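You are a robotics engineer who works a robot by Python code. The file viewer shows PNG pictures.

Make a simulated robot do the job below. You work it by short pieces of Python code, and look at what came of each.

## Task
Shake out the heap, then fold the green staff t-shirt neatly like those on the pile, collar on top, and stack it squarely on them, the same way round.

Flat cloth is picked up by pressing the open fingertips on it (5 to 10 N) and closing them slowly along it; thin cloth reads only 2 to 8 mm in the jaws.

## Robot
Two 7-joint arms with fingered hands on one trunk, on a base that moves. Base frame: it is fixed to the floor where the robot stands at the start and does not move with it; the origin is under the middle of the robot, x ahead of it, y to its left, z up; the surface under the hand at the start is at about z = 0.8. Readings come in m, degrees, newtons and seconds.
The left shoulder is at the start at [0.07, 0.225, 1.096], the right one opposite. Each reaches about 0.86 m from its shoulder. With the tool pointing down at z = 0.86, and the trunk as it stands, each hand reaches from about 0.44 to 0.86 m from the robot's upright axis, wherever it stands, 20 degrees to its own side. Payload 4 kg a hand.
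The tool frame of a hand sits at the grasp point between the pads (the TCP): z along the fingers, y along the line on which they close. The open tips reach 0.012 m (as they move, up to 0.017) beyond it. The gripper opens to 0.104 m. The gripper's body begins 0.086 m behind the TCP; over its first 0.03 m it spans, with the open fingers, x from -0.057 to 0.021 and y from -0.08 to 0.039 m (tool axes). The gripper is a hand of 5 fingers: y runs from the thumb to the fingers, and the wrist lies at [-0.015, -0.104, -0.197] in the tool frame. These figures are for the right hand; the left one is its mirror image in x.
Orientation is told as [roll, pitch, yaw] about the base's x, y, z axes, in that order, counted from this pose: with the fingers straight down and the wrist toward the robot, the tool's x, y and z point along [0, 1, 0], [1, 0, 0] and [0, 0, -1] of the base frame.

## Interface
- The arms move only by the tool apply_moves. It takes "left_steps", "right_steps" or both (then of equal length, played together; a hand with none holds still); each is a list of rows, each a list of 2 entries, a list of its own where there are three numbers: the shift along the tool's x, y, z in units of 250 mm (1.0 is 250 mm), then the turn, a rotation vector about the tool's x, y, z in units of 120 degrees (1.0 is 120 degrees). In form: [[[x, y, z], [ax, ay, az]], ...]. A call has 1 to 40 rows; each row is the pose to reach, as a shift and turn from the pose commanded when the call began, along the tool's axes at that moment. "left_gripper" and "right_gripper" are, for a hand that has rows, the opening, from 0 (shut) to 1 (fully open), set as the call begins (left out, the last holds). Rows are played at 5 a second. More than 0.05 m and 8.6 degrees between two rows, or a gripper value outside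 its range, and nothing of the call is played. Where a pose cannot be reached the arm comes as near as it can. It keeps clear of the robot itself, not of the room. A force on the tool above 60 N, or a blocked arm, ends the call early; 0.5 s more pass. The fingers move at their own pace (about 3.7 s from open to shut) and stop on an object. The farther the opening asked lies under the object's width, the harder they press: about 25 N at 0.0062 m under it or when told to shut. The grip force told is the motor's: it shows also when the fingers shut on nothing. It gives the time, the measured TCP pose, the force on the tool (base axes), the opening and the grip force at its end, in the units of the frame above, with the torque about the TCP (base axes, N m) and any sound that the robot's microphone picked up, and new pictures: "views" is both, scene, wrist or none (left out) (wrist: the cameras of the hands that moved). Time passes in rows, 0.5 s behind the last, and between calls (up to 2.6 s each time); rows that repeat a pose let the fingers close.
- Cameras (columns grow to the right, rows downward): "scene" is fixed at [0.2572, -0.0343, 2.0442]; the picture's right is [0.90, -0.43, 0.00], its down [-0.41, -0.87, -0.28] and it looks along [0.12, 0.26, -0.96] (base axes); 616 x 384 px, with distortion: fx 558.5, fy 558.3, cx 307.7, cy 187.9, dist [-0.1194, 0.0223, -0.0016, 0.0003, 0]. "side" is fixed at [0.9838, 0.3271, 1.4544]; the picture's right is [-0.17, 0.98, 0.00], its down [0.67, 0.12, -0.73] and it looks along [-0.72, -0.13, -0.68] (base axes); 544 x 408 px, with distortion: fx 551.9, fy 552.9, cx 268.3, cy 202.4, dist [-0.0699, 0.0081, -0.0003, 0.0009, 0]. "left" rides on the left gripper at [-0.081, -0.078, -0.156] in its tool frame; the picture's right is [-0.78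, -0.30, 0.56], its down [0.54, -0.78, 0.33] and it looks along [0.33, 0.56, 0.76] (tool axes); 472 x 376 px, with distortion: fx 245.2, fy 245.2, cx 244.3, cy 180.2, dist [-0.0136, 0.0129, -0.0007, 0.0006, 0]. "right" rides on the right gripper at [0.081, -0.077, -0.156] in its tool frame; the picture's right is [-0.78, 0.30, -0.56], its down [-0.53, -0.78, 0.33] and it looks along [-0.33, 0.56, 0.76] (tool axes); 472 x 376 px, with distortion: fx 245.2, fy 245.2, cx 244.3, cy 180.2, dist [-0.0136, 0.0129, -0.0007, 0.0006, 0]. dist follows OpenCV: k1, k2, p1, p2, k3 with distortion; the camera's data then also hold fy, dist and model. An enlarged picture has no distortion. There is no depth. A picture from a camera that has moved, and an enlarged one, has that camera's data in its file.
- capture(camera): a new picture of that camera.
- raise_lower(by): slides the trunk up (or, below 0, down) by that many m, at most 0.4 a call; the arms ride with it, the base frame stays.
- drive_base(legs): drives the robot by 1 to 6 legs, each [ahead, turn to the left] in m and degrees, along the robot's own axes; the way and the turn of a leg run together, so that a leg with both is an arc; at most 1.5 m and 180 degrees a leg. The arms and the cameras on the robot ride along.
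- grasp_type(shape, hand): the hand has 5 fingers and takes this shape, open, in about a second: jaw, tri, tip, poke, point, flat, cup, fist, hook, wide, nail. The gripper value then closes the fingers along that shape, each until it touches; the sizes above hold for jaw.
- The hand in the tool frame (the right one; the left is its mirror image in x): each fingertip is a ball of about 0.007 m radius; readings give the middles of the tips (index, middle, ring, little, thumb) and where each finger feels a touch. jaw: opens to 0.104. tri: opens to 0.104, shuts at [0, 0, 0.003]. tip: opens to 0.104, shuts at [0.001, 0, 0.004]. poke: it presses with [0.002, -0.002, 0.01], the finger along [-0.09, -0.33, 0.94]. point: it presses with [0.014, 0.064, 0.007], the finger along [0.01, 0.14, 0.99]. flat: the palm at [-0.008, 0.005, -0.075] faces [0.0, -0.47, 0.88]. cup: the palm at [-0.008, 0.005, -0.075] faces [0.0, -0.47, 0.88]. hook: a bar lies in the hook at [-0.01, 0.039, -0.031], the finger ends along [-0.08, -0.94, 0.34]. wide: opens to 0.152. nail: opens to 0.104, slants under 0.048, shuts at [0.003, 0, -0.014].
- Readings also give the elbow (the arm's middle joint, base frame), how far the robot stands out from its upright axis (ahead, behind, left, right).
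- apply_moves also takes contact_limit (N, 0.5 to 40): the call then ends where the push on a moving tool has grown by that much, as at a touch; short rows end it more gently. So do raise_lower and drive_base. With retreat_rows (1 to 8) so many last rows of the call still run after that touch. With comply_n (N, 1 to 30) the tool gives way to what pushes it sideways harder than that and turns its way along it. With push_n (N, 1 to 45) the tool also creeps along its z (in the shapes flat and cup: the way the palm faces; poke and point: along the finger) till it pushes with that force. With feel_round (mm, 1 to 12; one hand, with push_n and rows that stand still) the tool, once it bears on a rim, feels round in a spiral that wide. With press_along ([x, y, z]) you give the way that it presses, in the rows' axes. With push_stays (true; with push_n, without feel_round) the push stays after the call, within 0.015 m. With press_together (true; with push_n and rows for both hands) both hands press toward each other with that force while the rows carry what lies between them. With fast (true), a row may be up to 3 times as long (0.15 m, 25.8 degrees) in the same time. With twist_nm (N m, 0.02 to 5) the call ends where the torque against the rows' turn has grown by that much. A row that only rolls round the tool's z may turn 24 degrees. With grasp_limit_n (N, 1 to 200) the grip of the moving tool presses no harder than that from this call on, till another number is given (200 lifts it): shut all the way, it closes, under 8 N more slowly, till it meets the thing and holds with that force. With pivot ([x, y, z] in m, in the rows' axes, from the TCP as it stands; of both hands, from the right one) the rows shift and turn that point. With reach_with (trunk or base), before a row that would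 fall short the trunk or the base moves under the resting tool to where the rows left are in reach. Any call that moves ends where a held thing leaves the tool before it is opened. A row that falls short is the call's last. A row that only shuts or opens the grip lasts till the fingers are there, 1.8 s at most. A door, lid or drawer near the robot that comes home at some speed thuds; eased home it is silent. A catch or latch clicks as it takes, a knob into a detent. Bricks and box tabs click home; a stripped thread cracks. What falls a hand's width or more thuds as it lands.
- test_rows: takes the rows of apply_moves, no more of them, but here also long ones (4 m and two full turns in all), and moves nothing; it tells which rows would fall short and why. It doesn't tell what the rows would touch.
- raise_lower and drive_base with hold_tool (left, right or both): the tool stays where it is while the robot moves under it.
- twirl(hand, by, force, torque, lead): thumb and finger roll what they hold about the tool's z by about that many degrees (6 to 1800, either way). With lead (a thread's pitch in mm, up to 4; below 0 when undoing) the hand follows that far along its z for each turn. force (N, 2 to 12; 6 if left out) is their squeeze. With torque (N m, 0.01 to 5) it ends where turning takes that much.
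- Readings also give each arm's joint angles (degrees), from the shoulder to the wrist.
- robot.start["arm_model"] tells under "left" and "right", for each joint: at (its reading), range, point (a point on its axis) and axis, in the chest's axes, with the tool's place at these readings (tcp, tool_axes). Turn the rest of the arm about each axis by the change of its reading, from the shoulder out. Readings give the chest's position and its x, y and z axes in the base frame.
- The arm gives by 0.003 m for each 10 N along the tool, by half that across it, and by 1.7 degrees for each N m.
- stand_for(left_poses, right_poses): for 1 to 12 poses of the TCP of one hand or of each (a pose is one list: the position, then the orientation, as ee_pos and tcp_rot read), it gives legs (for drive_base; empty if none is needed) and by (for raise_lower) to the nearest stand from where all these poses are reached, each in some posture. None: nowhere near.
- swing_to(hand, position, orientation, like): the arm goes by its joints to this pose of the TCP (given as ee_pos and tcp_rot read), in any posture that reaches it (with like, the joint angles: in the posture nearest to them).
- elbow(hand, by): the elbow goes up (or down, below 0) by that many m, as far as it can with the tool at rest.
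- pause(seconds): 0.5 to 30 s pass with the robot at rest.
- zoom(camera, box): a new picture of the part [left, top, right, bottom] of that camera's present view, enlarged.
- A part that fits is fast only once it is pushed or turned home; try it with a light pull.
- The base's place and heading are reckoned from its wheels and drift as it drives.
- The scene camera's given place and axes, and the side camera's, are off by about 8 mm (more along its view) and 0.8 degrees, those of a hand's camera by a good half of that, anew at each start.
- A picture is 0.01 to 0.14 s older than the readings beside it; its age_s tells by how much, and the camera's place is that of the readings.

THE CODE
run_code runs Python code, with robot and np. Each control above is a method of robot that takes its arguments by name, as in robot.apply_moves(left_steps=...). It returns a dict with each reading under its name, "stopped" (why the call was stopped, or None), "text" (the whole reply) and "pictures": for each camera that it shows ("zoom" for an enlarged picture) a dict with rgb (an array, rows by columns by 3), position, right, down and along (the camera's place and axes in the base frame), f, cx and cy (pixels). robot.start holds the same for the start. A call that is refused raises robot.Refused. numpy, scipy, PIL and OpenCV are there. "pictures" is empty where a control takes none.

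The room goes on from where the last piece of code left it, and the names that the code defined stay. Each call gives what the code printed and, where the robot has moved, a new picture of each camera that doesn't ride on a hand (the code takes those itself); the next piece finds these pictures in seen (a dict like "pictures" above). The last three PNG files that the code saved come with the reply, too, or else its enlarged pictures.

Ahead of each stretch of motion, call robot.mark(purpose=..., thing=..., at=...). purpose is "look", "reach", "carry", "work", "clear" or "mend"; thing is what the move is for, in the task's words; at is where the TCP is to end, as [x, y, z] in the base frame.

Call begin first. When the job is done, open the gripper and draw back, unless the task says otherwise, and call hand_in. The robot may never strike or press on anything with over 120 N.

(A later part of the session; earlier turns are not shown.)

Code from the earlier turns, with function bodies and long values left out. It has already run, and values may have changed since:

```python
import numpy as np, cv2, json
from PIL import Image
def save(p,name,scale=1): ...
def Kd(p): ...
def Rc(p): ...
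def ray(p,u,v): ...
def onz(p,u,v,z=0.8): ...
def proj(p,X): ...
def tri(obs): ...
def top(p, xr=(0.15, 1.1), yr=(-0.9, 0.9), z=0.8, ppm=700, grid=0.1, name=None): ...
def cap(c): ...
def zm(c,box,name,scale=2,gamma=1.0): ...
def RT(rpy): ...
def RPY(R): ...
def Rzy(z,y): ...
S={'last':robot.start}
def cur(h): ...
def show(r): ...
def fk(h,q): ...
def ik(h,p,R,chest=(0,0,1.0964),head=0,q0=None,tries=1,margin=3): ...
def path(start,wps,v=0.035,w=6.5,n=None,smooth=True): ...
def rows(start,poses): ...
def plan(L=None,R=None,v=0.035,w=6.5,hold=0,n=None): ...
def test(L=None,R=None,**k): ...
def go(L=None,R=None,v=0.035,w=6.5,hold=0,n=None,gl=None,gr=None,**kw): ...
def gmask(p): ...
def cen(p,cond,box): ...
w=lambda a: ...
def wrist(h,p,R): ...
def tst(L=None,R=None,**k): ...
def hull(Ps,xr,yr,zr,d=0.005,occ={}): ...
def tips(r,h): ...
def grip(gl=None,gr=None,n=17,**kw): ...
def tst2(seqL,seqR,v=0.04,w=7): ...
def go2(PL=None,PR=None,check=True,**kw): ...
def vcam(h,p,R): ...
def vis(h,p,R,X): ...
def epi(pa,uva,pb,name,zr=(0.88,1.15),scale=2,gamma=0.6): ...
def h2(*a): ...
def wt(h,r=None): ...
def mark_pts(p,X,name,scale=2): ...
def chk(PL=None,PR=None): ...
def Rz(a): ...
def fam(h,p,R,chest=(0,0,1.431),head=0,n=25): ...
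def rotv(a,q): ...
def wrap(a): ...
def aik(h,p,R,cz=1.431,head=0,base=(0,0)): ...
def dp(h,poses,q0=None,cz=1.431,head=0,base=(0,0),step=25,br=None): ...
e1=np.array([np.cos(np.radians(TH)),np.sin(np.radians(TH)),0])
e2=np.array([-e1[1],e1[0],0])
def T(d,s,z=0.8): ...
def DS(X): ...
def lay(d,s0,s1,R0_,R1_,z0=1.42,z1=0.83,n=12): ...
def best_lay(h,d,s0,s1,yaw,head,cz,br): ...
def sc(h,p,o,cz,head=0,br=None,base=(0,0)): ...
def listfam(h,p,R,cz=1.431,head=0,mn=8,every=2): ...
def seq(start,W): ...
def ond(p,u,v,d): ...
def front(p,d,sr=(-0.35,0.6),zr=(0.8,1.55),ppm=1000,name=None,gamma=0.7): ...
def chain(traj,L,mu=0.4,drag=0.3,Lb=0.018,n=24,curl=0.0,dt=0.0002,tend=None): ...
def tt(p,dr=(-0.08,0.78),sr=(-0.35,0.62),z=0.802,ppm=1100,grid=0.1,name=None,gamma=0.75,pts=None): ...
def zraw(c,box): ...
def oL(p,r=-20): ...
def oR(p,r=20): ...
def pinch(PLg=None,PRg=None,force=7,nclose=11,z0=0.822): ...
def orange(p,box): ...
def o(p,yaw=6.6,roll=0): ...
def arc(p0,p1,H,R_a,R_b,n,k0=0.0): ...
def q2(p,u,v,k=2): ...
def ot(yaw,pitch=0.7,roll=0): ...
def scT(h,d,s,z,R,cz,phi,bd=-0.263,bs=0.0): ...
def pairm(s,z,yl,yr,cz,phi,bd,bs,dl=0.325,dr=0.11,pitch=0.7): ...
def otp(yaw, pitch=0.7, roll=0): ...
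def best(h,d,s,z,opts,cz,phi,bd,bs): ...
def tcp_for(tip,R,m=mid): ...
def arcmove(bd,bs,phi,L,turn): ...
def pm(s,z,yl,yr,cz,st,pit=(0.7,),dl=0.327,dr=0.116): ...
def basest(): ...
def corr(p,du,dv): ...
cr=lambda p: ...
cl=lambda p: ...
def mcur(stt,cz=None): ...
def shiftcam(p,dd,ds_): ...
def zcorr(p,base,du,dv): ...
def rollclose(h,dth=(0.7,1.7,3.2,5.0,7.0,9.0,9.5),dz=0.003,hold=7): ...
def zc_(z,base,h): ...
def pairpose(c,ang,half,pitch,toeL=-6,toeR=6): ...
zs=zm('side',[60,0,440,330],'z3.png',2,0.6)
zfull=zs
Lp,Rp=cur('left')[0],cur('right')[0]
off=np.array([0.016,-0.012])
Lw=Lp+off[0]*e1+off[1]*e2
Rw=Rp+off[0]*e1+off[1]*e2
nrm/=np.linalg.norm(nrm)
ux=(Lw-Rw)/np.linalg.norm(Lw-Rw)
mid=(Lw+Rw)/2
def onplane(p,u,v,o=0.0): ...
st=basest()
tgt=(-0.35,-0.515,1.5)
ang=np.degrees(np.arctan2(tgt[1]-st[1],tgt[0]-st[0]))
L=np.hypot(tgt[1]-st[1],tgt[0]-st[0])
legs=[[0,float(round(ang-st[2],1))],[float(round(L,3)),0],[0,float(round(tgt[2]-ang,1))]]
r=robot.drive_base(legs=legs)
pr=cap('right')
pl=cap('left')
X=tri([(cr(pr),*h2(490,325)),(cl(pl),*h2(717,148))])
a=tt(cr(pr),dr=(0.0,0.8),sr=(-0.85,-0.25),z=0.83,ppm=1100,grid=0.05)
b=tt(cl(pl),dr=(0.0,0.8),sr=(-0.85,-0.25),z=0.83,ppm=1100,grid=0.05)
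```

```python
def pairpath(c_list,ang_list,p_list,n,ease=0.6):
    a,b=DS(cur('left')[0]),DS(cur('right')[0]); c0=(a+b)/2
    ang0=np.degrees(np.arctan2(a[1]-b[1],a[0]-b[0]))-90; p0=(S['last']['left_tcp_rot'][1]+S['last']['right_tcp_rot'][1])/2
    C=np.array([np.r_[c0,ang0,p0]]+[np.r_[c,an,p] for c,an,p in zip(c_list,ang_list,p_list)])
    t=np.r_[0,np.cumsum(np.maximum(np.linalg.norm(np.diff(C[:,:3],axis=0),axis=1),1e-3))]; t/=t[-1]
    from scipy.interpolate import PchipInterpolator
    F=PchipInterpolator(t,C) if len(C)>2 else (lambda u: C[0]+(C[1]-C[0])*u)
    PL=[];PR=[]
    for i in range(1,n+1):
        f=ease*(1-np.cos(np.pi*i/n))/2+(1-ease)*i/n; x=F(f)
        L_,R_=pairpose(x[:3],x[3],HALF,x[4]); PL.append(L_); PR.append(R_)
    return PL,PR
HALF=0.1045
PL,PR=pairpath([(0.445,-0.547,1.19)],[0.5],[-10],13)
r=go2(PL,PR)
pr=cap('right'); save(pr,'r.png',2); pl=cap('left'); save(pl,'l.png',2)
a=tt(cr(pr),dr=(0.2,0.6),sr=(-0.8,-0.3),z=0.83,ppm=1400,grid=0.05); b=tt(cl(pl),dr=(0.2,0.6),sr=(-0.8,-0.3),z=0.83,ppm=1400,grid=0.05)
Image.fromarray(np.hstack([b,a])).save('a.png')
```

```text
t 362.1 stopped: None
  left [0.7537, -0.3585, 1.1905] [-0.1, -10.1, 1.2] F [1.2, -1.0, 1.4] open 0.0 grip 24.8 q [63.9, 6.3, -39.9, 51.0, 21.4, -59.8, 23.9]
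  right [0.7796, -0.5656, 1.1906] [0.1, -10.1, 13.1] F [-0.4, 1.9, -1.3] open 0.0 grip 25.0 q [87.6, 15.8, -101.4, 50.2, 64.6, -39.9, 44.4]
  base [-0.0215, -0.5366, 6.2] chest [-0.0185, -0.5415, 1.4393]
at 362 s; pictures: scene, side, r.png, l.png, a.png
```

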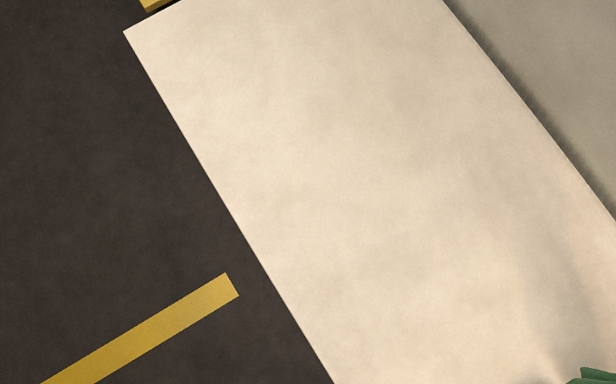

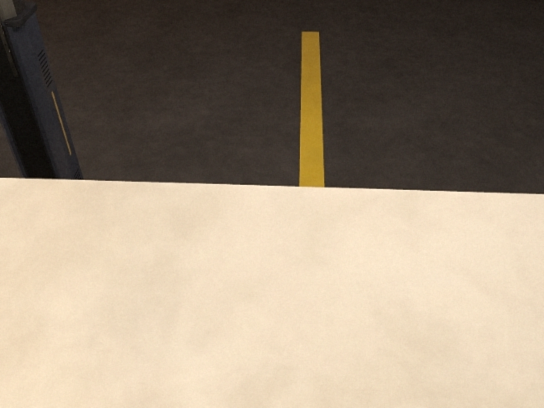

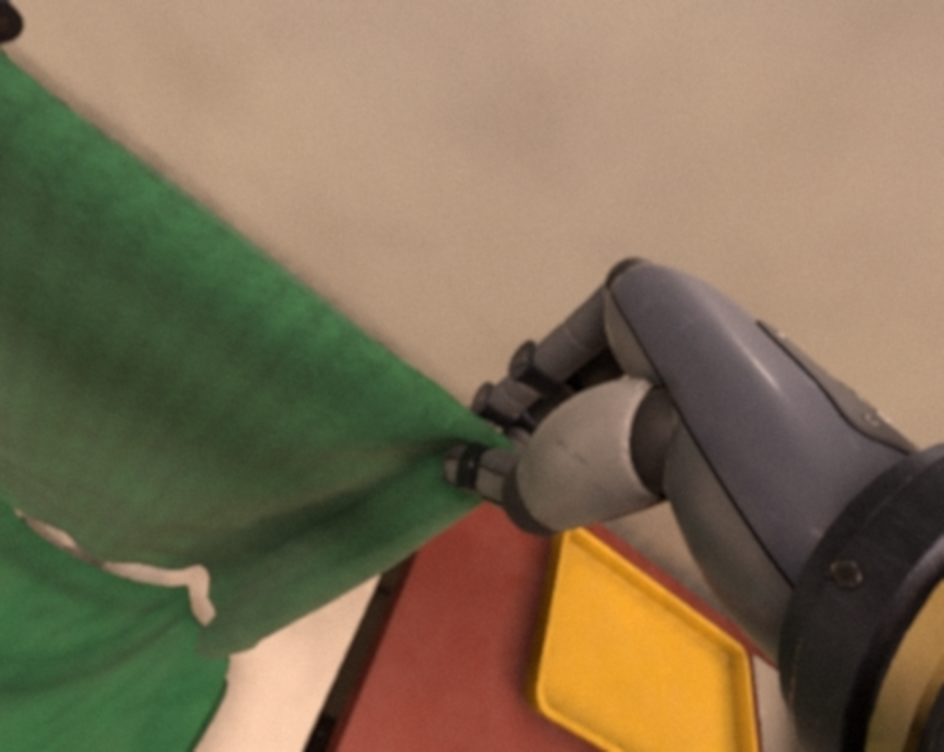

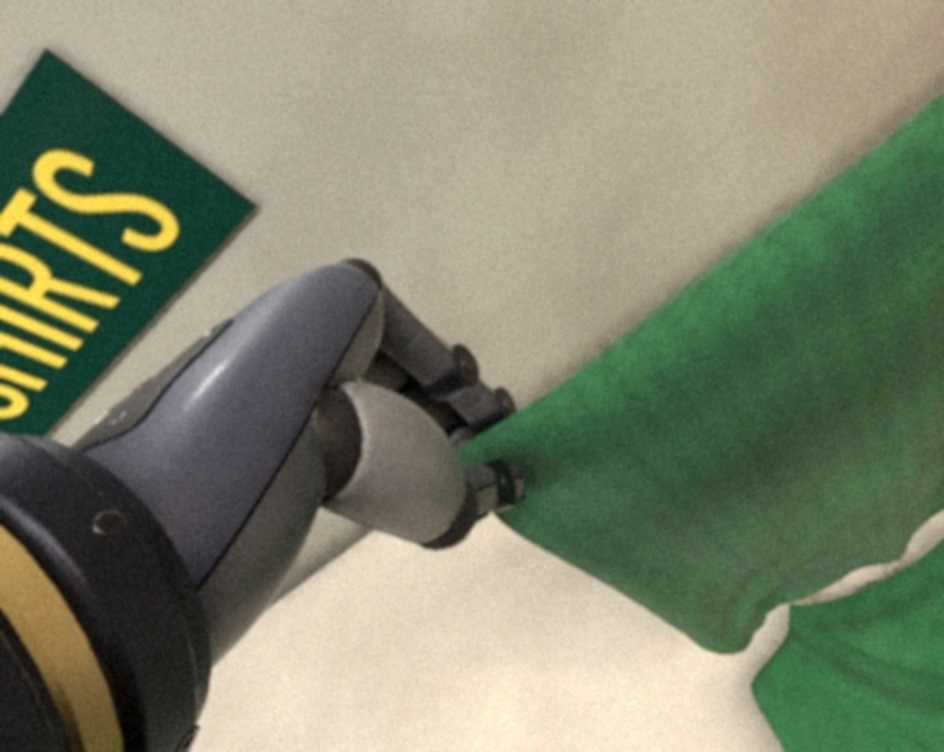

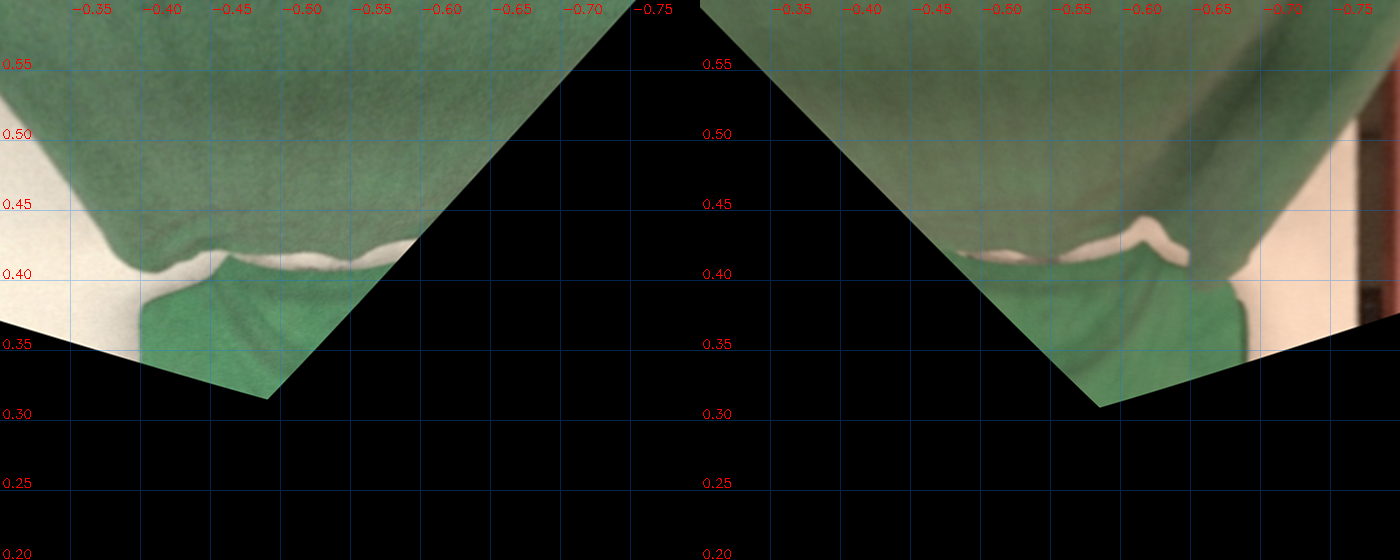

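```python
W2={'pr':pr,'pl':pl}
sl=lambda d: -0.541+0.04*(d-0.39)
WP=[(0.488,1.150,-26),(0.468,1.115,-25),(0.42,1.085,-24),(0.33,1.03,-24),(0.22,0.96,-26),(0.15,0.908,-29),(0.105,0.875,-30)]
PL,PR=pairpath([(d,sl(d),z) for d,z,p in WP],[2.3]*len(WP),[p for d,z,p in WP],34,ease=0.3)
for (a,_),(b,_) in zip(PL,PR): print(DS(a).round(3),DS(b).round(3))
print(chk(PL,PR))
```

```text
[ 0.458 -0.44   1.184] [ 0.462 -0.649  1.184]
[ 0.47  -0.437  1.176] [ 0.475 -0.646  1.176]
[ 0.478 -0.435  1.167] [ 0.485 -0.643  1.167]
[ 0.483 -0.433  1.158] [ 0.491 -0.642  1.158]
[ 0.483 -0.433  1.147] [ 0.492 -0.642  1.147]
[ 0.478 -0.433  1.133] [ 0.486 -0.642  1.133]
[ 0.468 -0.433  1.12 ] [ 0.476 -0.642  1.12 ]
[ 0.457 -0.434  1.109] [ 0.466 -0.643  1.109]
[ 0.444 -0.434  1.1  ] [ 0.452 -0.643  1.1  ]
[ 0.429 -0.435  1.092] [ 0.437 -0.644  1.092]
[ 0.413 -0.435  1.084] [ 0.422 -0.644  1.084]
[ 0.399 -0.436  1.074] [ 0.407 -0.645  1.074]
[ 0.383 -0.437  1.065] [ 0.392 -0.646  1.065]
[ 0.368 -0.437  1.056] [ 0.376 -0.646  1.056]
[ 0.352 -0.438  1.046] [ 0.361 -0.647  1.046]
[ 0.337 -0.439  1.037] [ 0.345 -0.647  1.037]
[ 0.321 -0.439  1.027] [ 0.329 -0.648  1.027]
[ 0.305 -0.44   1.017] [ 0.314 -0.649  1.017]
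[ 0.29  -0.44   1.008] [ 0.298 -0.649  1.008]
[ 0.274 -0.441  0.998] [ 0.283 -0.65   0.998]
[ 0.259 -0.442  0.988] [ 0.267 -0.65   0.988]
[ 0.244 -0.442  0.979] [ 0.252 -0.651  0.979]
[ 0.229 -0.443  0.969] [ 0.238 -0.652  0.969]
[ 0.215 -0.443  0.96 ] [ 0.223 -0.652  0.96 ]
[ 0.201 -0.444  0.95 ] [ 0.21  -0.653  0.95 ]
[ 0.188 -0.444  0.94 ] [ 0.197 -0.653  0.94 ]
[ 0.176 -0.445  0.931] [ 0.184 -0.654  0.931]
[ 0.164 -0.445  0.921] [ 0.172 -0.654  0.921]
[ 0.152 -0.446  0.913] [ 0.16  -0.655  0.913]
[ 0.141 -0.446  0.904] [ 0.149 -0.655  0.904]
[ 0.13  -0.447  0.896] [ 0.138 -0.656  0.896]
[ 0.12  -0.447  0.889] [ 0.128 -0.656  0.889]
[ 0.11  -0.448  0.882] [ 0.118 -0.656  0.882]
[ 0.101 -0.448  0.875] [ 0.109 -0.657  0.875]
every row is in reach
at 363 s; pictures: scene, side
```

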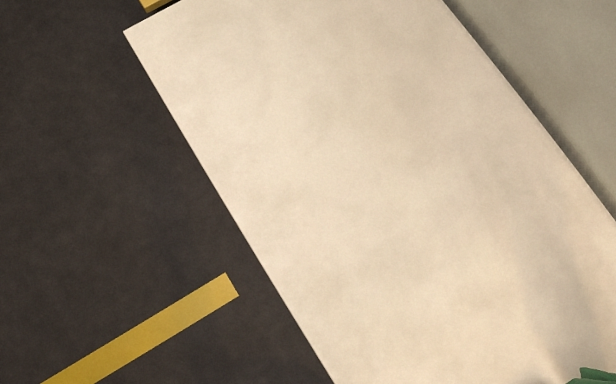

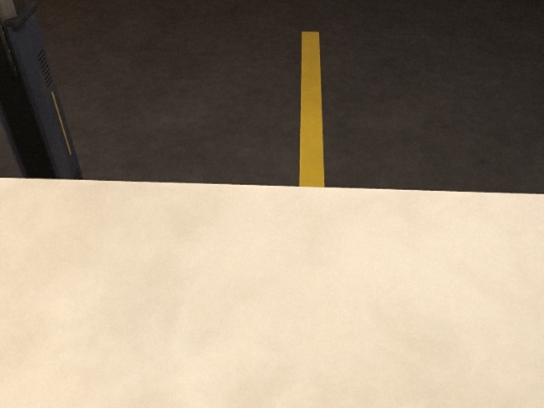

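```python
robot.mark(purpose='carry',thing='folded green t-shirt onto the pile',at=T(0.085,-0.448,0.862).tolist())
LL,LR=PL,PR
r=go2(LL[:13],LR[:13])
pr=cap('right'); save(pr,'r.png',2); pl=cap('left'); save(pl,'l.png',2)
zc=zm('scene',[500,320,616,384],'z2.png',1.5,0.7)
```

```text
t 366.5 stopped: None
  left [0.6924, -0.3587, 1.0656] [0.3, -24.1, 2.7] F [0.8, 1.0, 0.4] open 0.0 grip 25.4 q [38.2, 12.7, -40.6, 70.8, -5.2, -43.6, 43.6]
  right [0.7243, -0.5671, 1.0651] [0.0, -24.0, 14.9] F [-0.5, 0.7, -2.7] open 0.0 grip 25.0 q [66.3, 24.5, -93.5, 67.8, 6.3, -35.6, 84.3]
  base [-0.0215, -0.5366, 6.2] chest [-0.0182, -0.5417, 1.4398]
at 367 s; pictures: scene, side, r.png, l.png, z2.png
```

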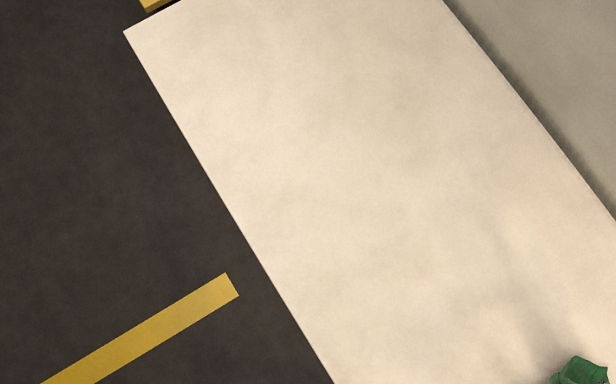

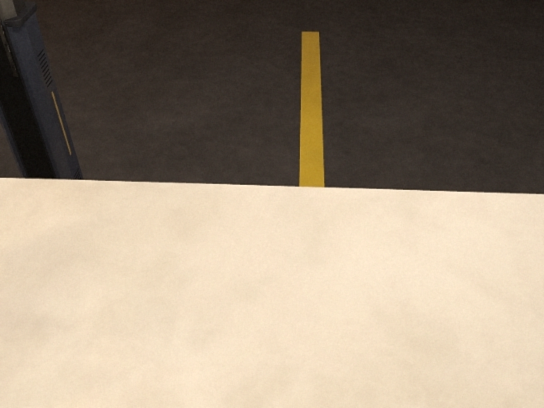

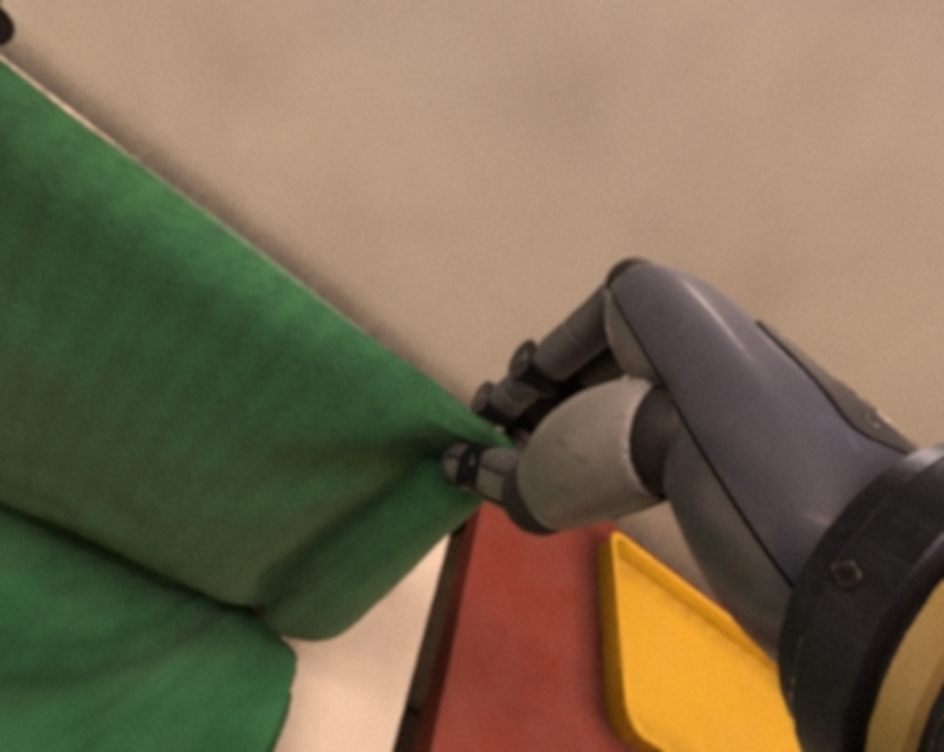

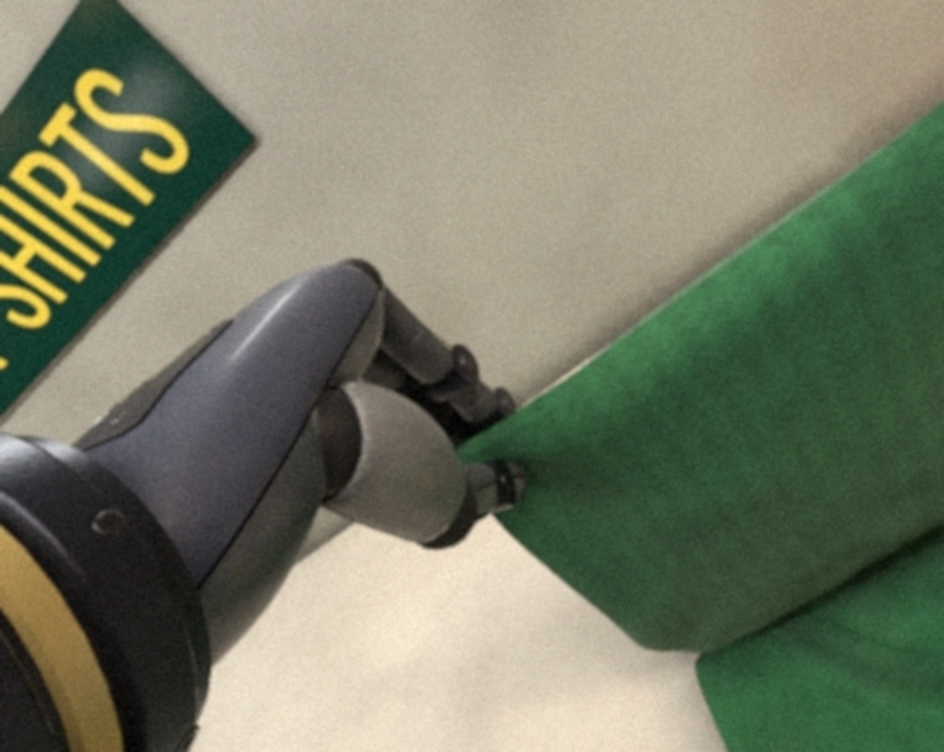

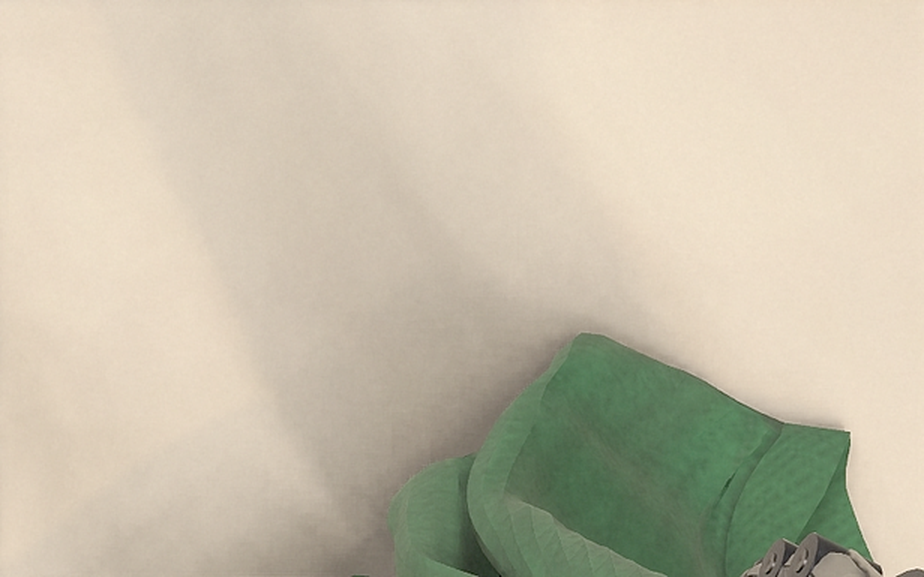

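```python
r=go2(LL[13:31],LR[13:31])
pr=cap('right'); save(pr,'r.png',2); pl=cap('left'); save(pl,'l.png',2)
zc=zm('scene',[500,320,616,384],'z2.png',1.5,0.7)
print([DS(cur(h)[0]).round(3) for h in ('left','right')])
```

```text
t 371.1 stopped: None
  left [0.4403, -0.3993, 0.8968] [-0.2, -28.9, 3.0] F [1.3, -1.9, 2.6] open 0.0 grip 24.6 q [-6.9, 13.5, -36.3, 88.9, -61.1, -32.3, 79.3]
  right [0.4735, -0.6049, 0.8964] [-0.2, -29.5, 14.9] F [0.7, 0.4, -1.7] open 0.0 grip 24.9 q [33.3, 34.6, -97.0, 88.7, -45.5, -58.3, 116.0]
  base [-0.0215, -0.5366, 6.2] chest [-0.0192, -0.5419, 1.4395]
[array([ 0.128, -0.447,  0.897]), array([ 0.138, -0.655,  0.896])]
at 372 s; pictures: scene, side, r.png, l.png, z2.png
```

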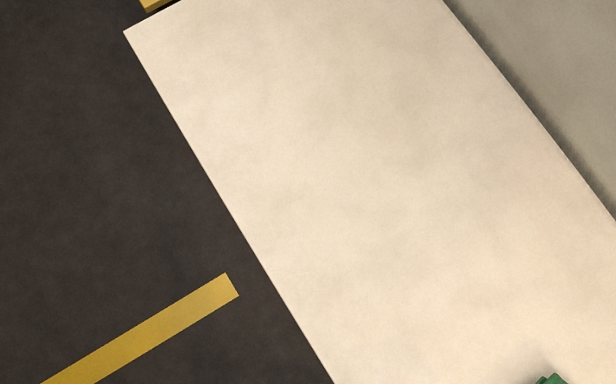

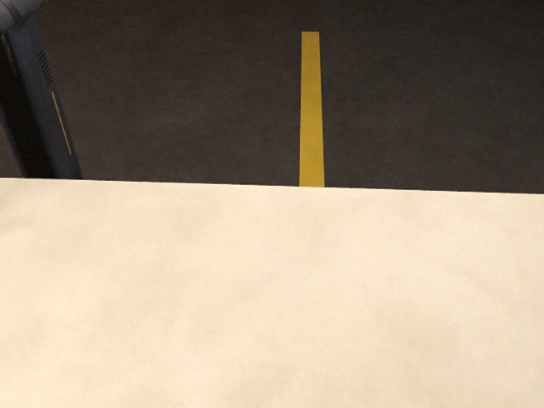

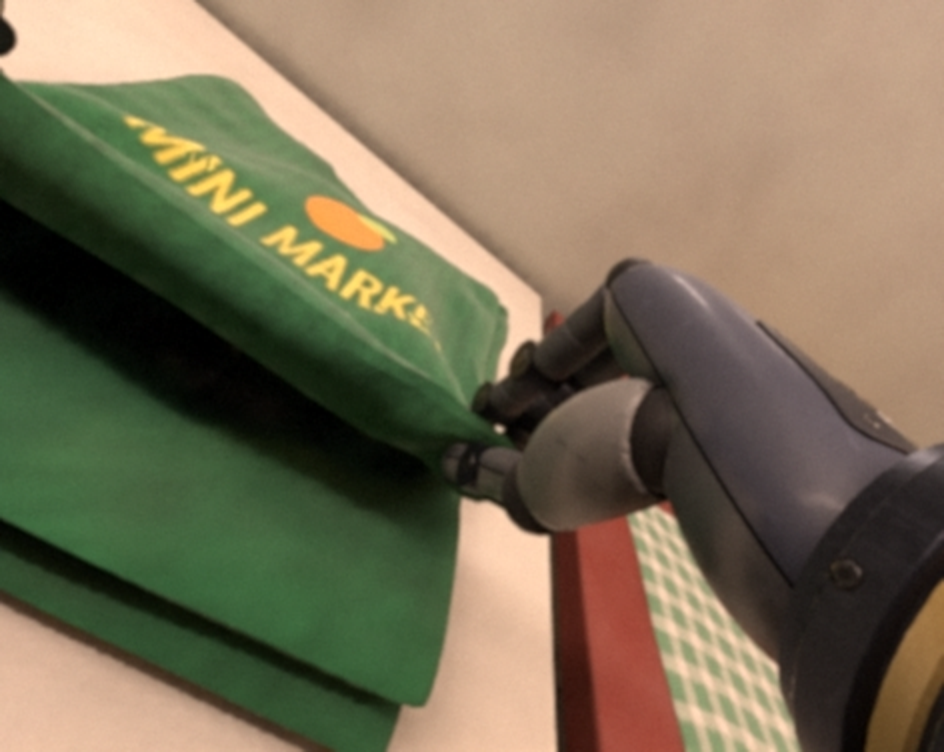

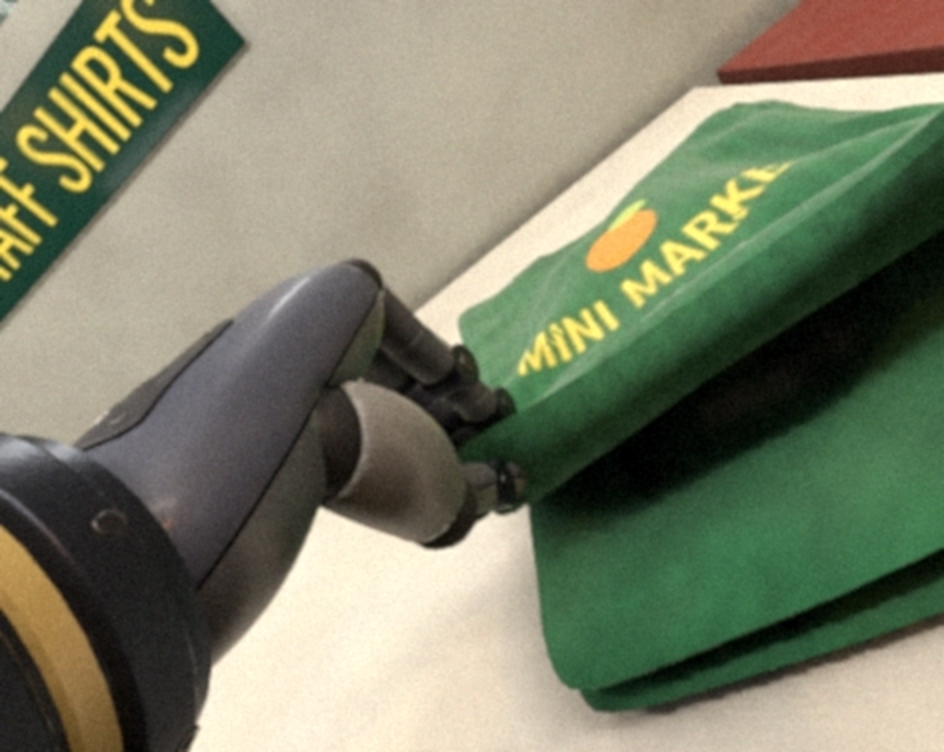

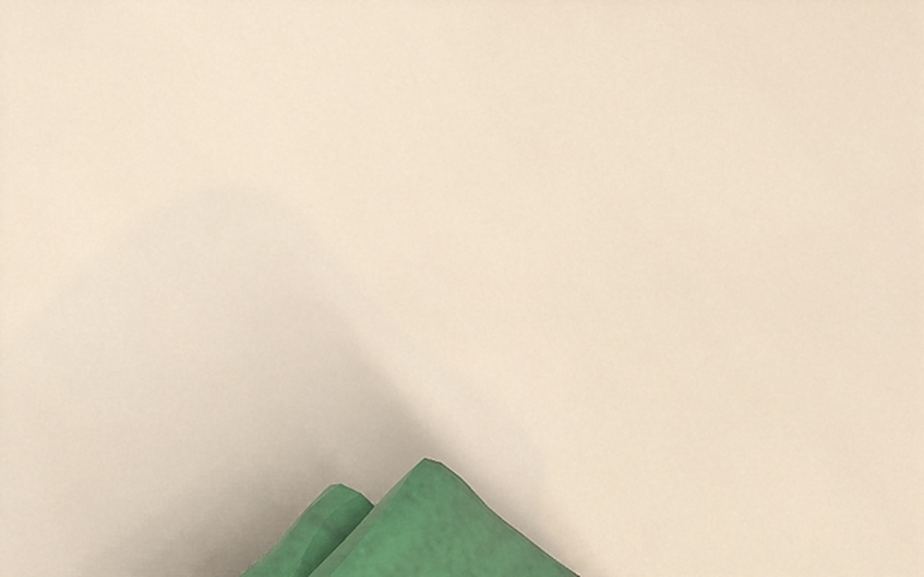

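```python
W3={'pr':pr,'pl':pl}
for nm,(u,v),z in [('top near-right',(425,705),0.826),('top near edge',(200,615),0.826),('top near edge',(0,520),0.826),('bottom near edge',(330,750),0.805),('bottom near edge',(0,592),0.805),('top right edge',(459,520),0.828),('table right',(555,750),0.8005),('my far right',(505,310),0.845),('my far left',(225,75),0.845),('fruit',(345,222),0.858)]:
    print('R',nm,DS(onz(cr(pr),*h2(u,v),z)).round(3))
for nm,(u,v),z in [('top near-left',(570,686),0.826),('top near edge',(760,625),0.826),('top near edge',(944,548),0.826),('bottom near edge',(610,711),0.805),('bottom near edge',(944,608),0.805),('top left edge',(532,520),0.828),('my far left',(460,320),0.845),('my far right',(740,102),0.845),('fruit',(622,240),0.858)]:
    print('L',nm,DS(onz(cl(pl),*h2(u,v),z)).round(3))
X=tri([(cr(pr),*h2(345,222)),(cl(pl),*h2(622,240))]); print('fruit',DS(X[0]).round(3),X[1])
for nm,(u,v),z in [('shoulder',(428,460),0.845),('hem corner',(335,485),0.835)]:
    print('scene',nm,DS(onz(*q2(zc,u,v,k=1.5),z)).round(3))
```

```text
R top near-right [ 0.084 -0.692  0.826]
R top near edge [ 0.074 -0.608  0.826]
R top near edge [ 0.071 -0.548  0.826]
R bottom near edge [ 0.069 -0.67   0.805]
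R bottom near edge [ 0.066 -0.559  0.805]
R top right edge [ 0.171 -0.69   0.828]
R table right [ 0.111 -0.78   0.8  ]
R my far right [ 0.436 -0.686  0.845]
R my far left [ 0.449 -0.363  0.845]
R fruit [ 0.322 -0.536  0.858]
L top near-left [ 0.078 -0.421  0.826]
L top near edge [ 0.071 -0.492  0.826]
L top near edge [ 0.07  -0.547  0.826]
L bottom near edge [ 0.075 -0.425  0.805]
L bottom near edge [ 0.066 -0.539  0.805]
L top left edge [ 0.157 -0.416  0.828]
L my far left [ 0.423 -0.374  0.845]
L my far right [ 0.428 -0.68   0.845]
L fruit [ 0.31  -0.536  0.858]
fruit [ 0.316 -0.537  0.858] [np.float64(0.002280361354324765), np.float64(0.002280361354324844)]
scene shoulder [ 0.402 -0.385  0.845]
scene hem corner [ 0.378 -0.379  0.835]
at 372 s; pictures: none, as the robot has not moved
```

```python
a=tt(cr(pr),dr=(0.0,0.52),sr=(-0.78,-0.30),z=0.848,ppm=1300,grid=0.05); b=tt(cl(pl),dr=(0.0,0.52),sr=(-0.78,-0.30),z=0.848,ppm=1300,grid=0.05)
Image.fromarray(np.hstack([b,a])).save('a.png')
zr=zm('right',[0,20,270,230],'z5.png',2.4,0.6)
zl=zm('left',[215,30,472,230],'z6.png',2.4,0.6)
```

```text
at 372 s; pictures: a.png, z5.png, z6.png
```

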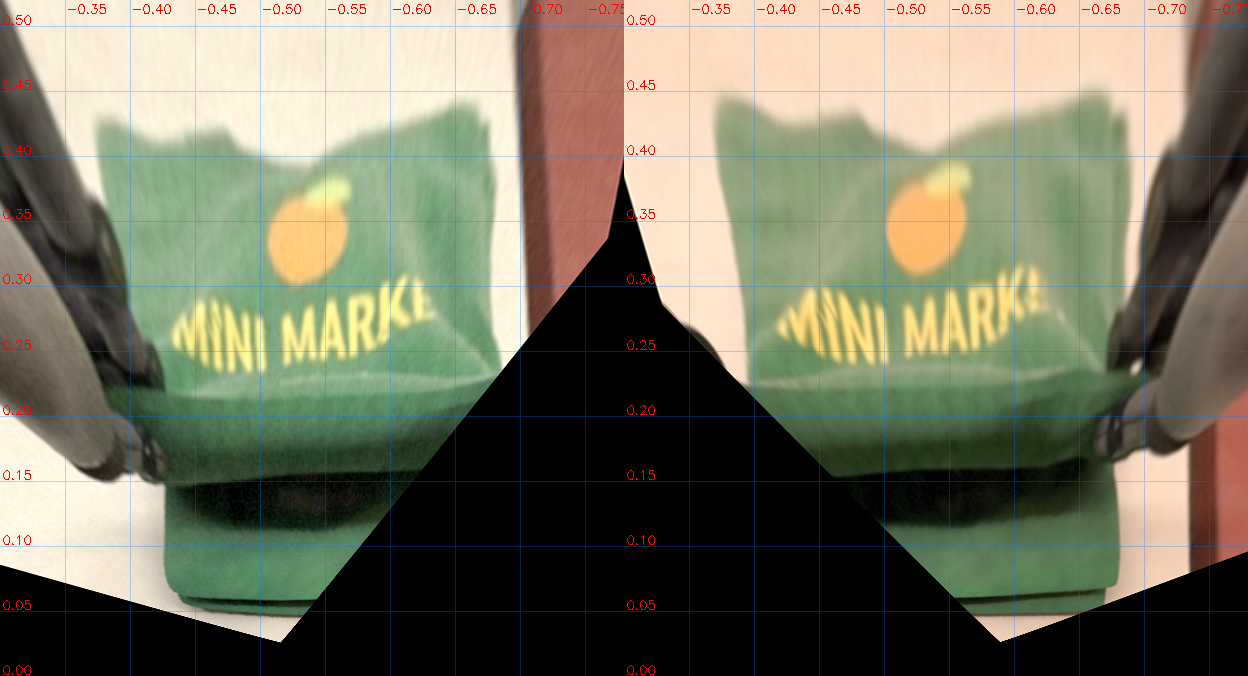

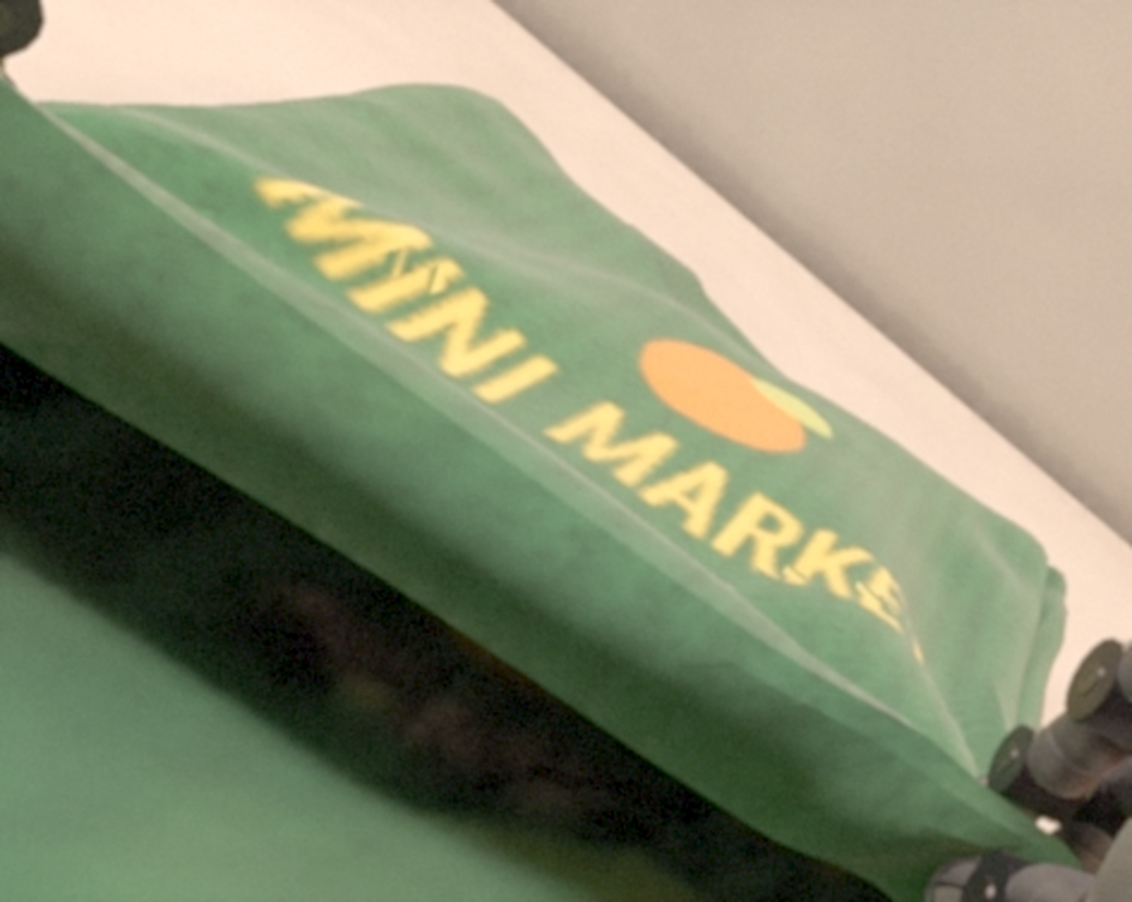

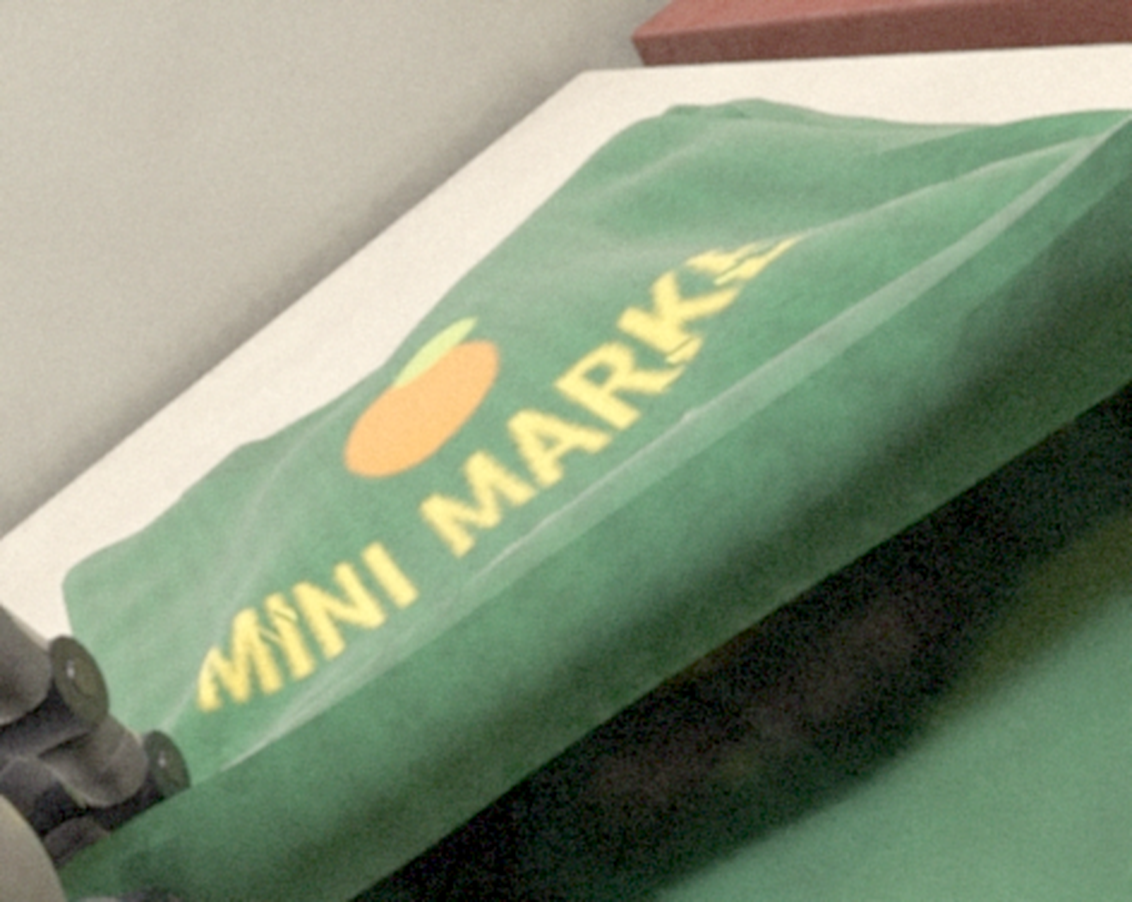

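```python
PL,PR=pairpath([(0.112,-0.556,0.880),(0.094,-0.557,0.860)],[0.6,0.0],[-32,-35],8,ease=0.4)
r=go2(PL,PR)
print([DS(cur(h)[0]).round(3) for h in ('left','right')])
for h in ['left','right']: print(h,DS(wt(h)).round(3).tolist())
pr=cap('right'); save(pr,'r.png',2); pl=cap('left'); save(pl,'l.png',2)
zc=zm('scene',[500,320,616,384],'z2.png',1.5,0.7)
```

```text
t 373.8 stopped: None
  left [0.4085, -0.4086, 0.8624] [-0.1, -35.7, 0.6] F [3.9, 0.3, 3.6] open 0.0 grip 25.3 q [-8.7, 14.1, -40.8, 79.2, -93.6, -33.2, 112.3]
  right [0.4315, -0.6155, 0.8621] [0.1, -35.2, 12.6] F [3.4, 1.2, 3.2] open 0.0 grip 24.2 q [25.9, 31.4, -99.2, 81.2, -58.8, -66.0, 126.8]
  base [-0.0214, -0.5366, 6.2] chest [-0.0192, -0.5416, 1.4401]
[array([ 0.096, -0.453,  0.862]), array([ 0.095, -0.661,  0.862])]
left [[0.1, -0.461, 0.861], [0.105, -0.44, 0.86], [0.1, -0.425, 0.862], [0.096, -0.41, 0.873], [0.085, -0.449, 0.851]]
right [[0.102, -0.655, 0.861], [0.1, -0.672, 0.858], [0.098, -0.688, 0.862], [0.093, -0.704, 0.872], [0.086, -0.659, 0.852]]
at 374 s; pictures: scene, side, r.png, l.png, z2.png
```

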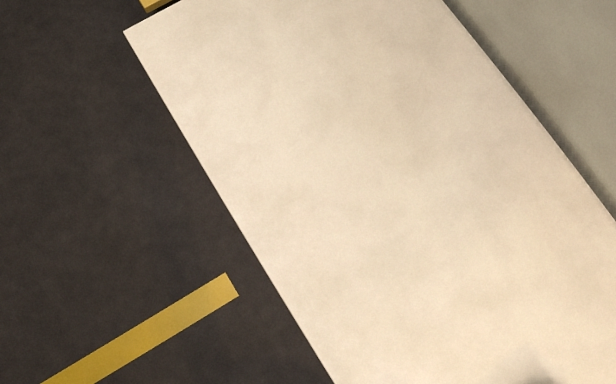

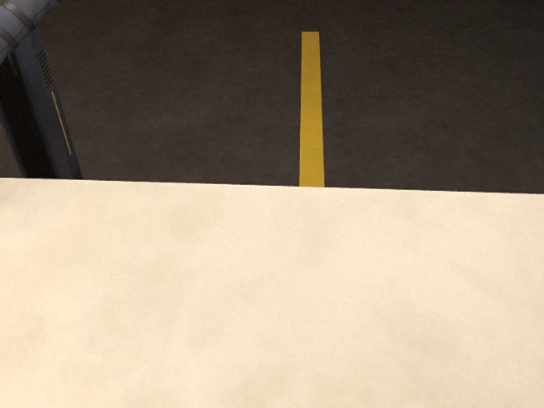

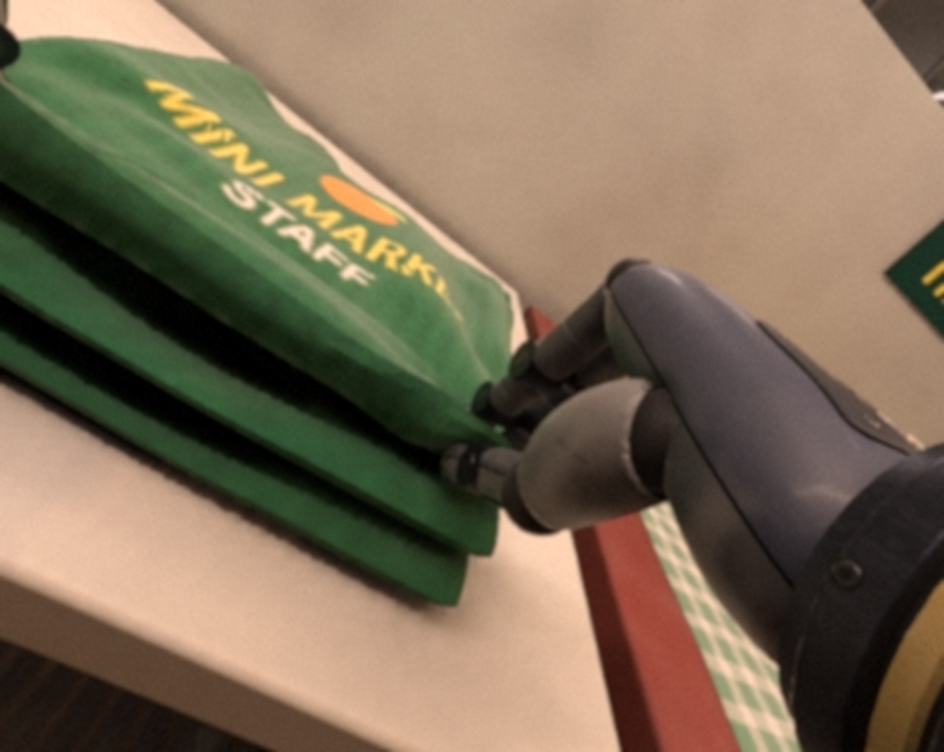

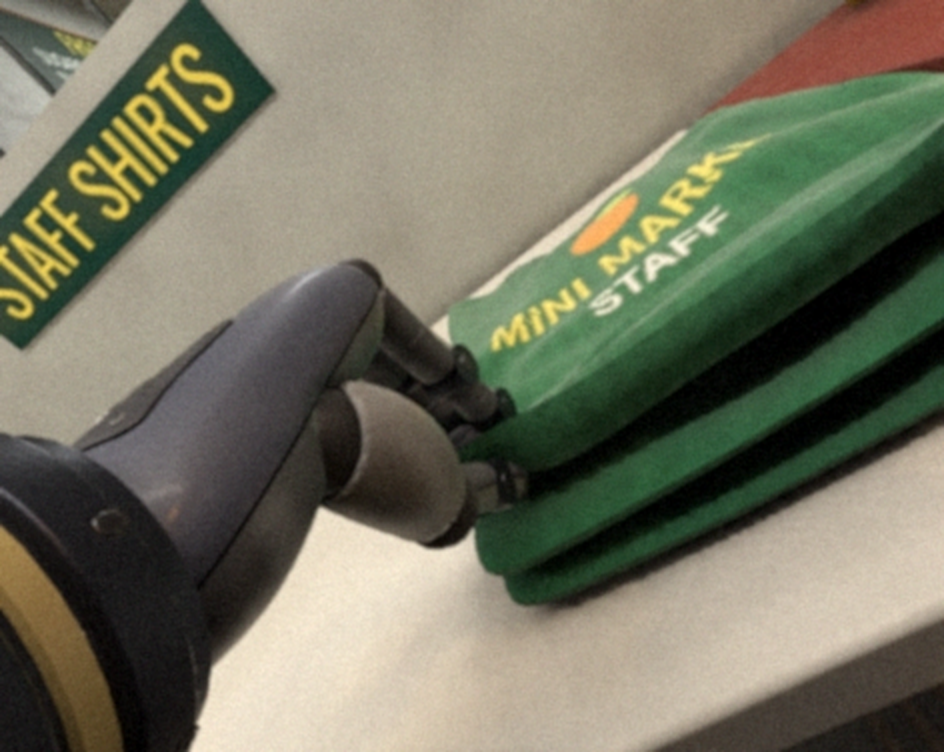

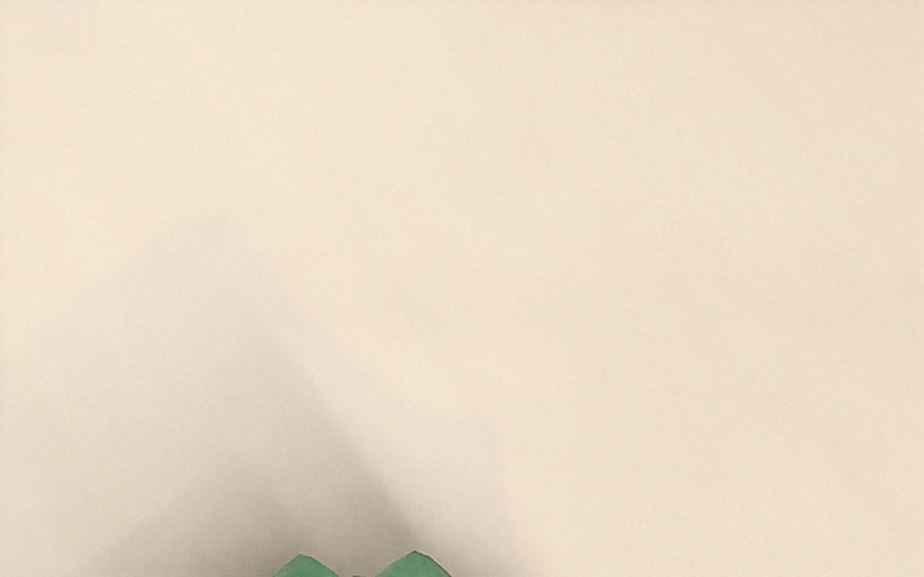

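```python
for nm,(u,v),z in [('shoulder',(415,552),0.848),('hem corner',(300,555),0.838)]:
    print('scene',nm,DS(onz(*q2(zc,u,v,k=1.5),z)).round(3))
X=tri([(cr(pr),*h2(360,200)),(cl(pl),*h2(604,226))]); print('fruit',DS(X[0]).round(3),X[1])
X=tri([(cr(pr),*h2(296,233)),(cl(pl),*h2(662,260))]); print('A of STAFF',DS(X[0]).round(3),X[1])
X=tri([(cr(pr),*h2(236,193)),(cl(pl),*h2(605,302))]); print('S of STAFF',DS(X[0]).round(3),X[1])
for z in (0.84,0.85,0.86):
    print(z,'my fold low',DS(onz(cr(pr),*h2(150,272),z)).round(3),DS(onz(cl(pl),*h2(760,325),z)).round(3))
# pile near-right and near-left corners from two views
X=tri([(cr(pr),*h2(492,553)),(cr(W3['pr']),*h2(425,705))]); print('pile near-right',DS(X[0]).round(3),X[1])
X=tri([(cl(pl),*h2(490,572)),(cl(W3['pl']),*h2(570,686))]); print('pile near-left',DS(X[0]).round(3),X[1])
for z in (0.82,0.83): print(z,'pile edge',DS(onz(cr(pr),*h2(200,408),z)).round(3),DS(onz(cl(pl),*h2(780,418),z)).round(3))
print('table edge',DS(onz(cr(pr),*h2(200,668),0.8005)).round(3),DS(onz(cl(pl),*h2(800,680),0.8005)).round(3))
```

```text
scene shoulder [ 0.382 -0.401  0.848]
scene hem corner [ 0.357 -0.387  0.838]
fruit [ 0.296 -0.546  0.859] [np.float64(0.0023930992925585153), np.float64(0.0023930992925584415)]
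A of STAFF [ 0.168 -0.549  0.858] [np.float64(0.0010070683718142691), np.float64(0.001007068371814253)]
S of STAFF [ 0.174 -0.516  0.855] [np.float64(0.0004921053960782135), np.float64(0.0004921053960781396)]
0.84 my fold low [ 0.101 -0.529  0.84 ] [ 0.101 -0.555  0.84 ]
0.85 my fold low [ 0.085 -0.536  0.85 ] [ 0.086 -0.551  0.85 ]
0.86 my fold low [ 0.069 -0.542  0.86 ] [ 0.07  -0.548  0.86 ]
pile near-right [ 0.081 -0.689  0.831] [np.float64(0.0003828017764975026), np.float64(0.00038280177649768136)]
pile near-left [ 0.075 -0.424  0.83 ] [np.float64(9.250942570808822e-05), np.float64(9.250942570796502e-05)]
0.82 pile edge [ 0.079 -0.571  0.82 ] [ 0.079 -0.54   0.82 ]
0.83 pile edge [ 0.068 -0.573  0.83 ] [ 0.067 -0.538  0.83 ]
table edge [ 0.019 -0.616  0.8  ] [ 0.018 -0.5    0.8  ]
at 374 s; pictures: none, as the robot has not moved
```

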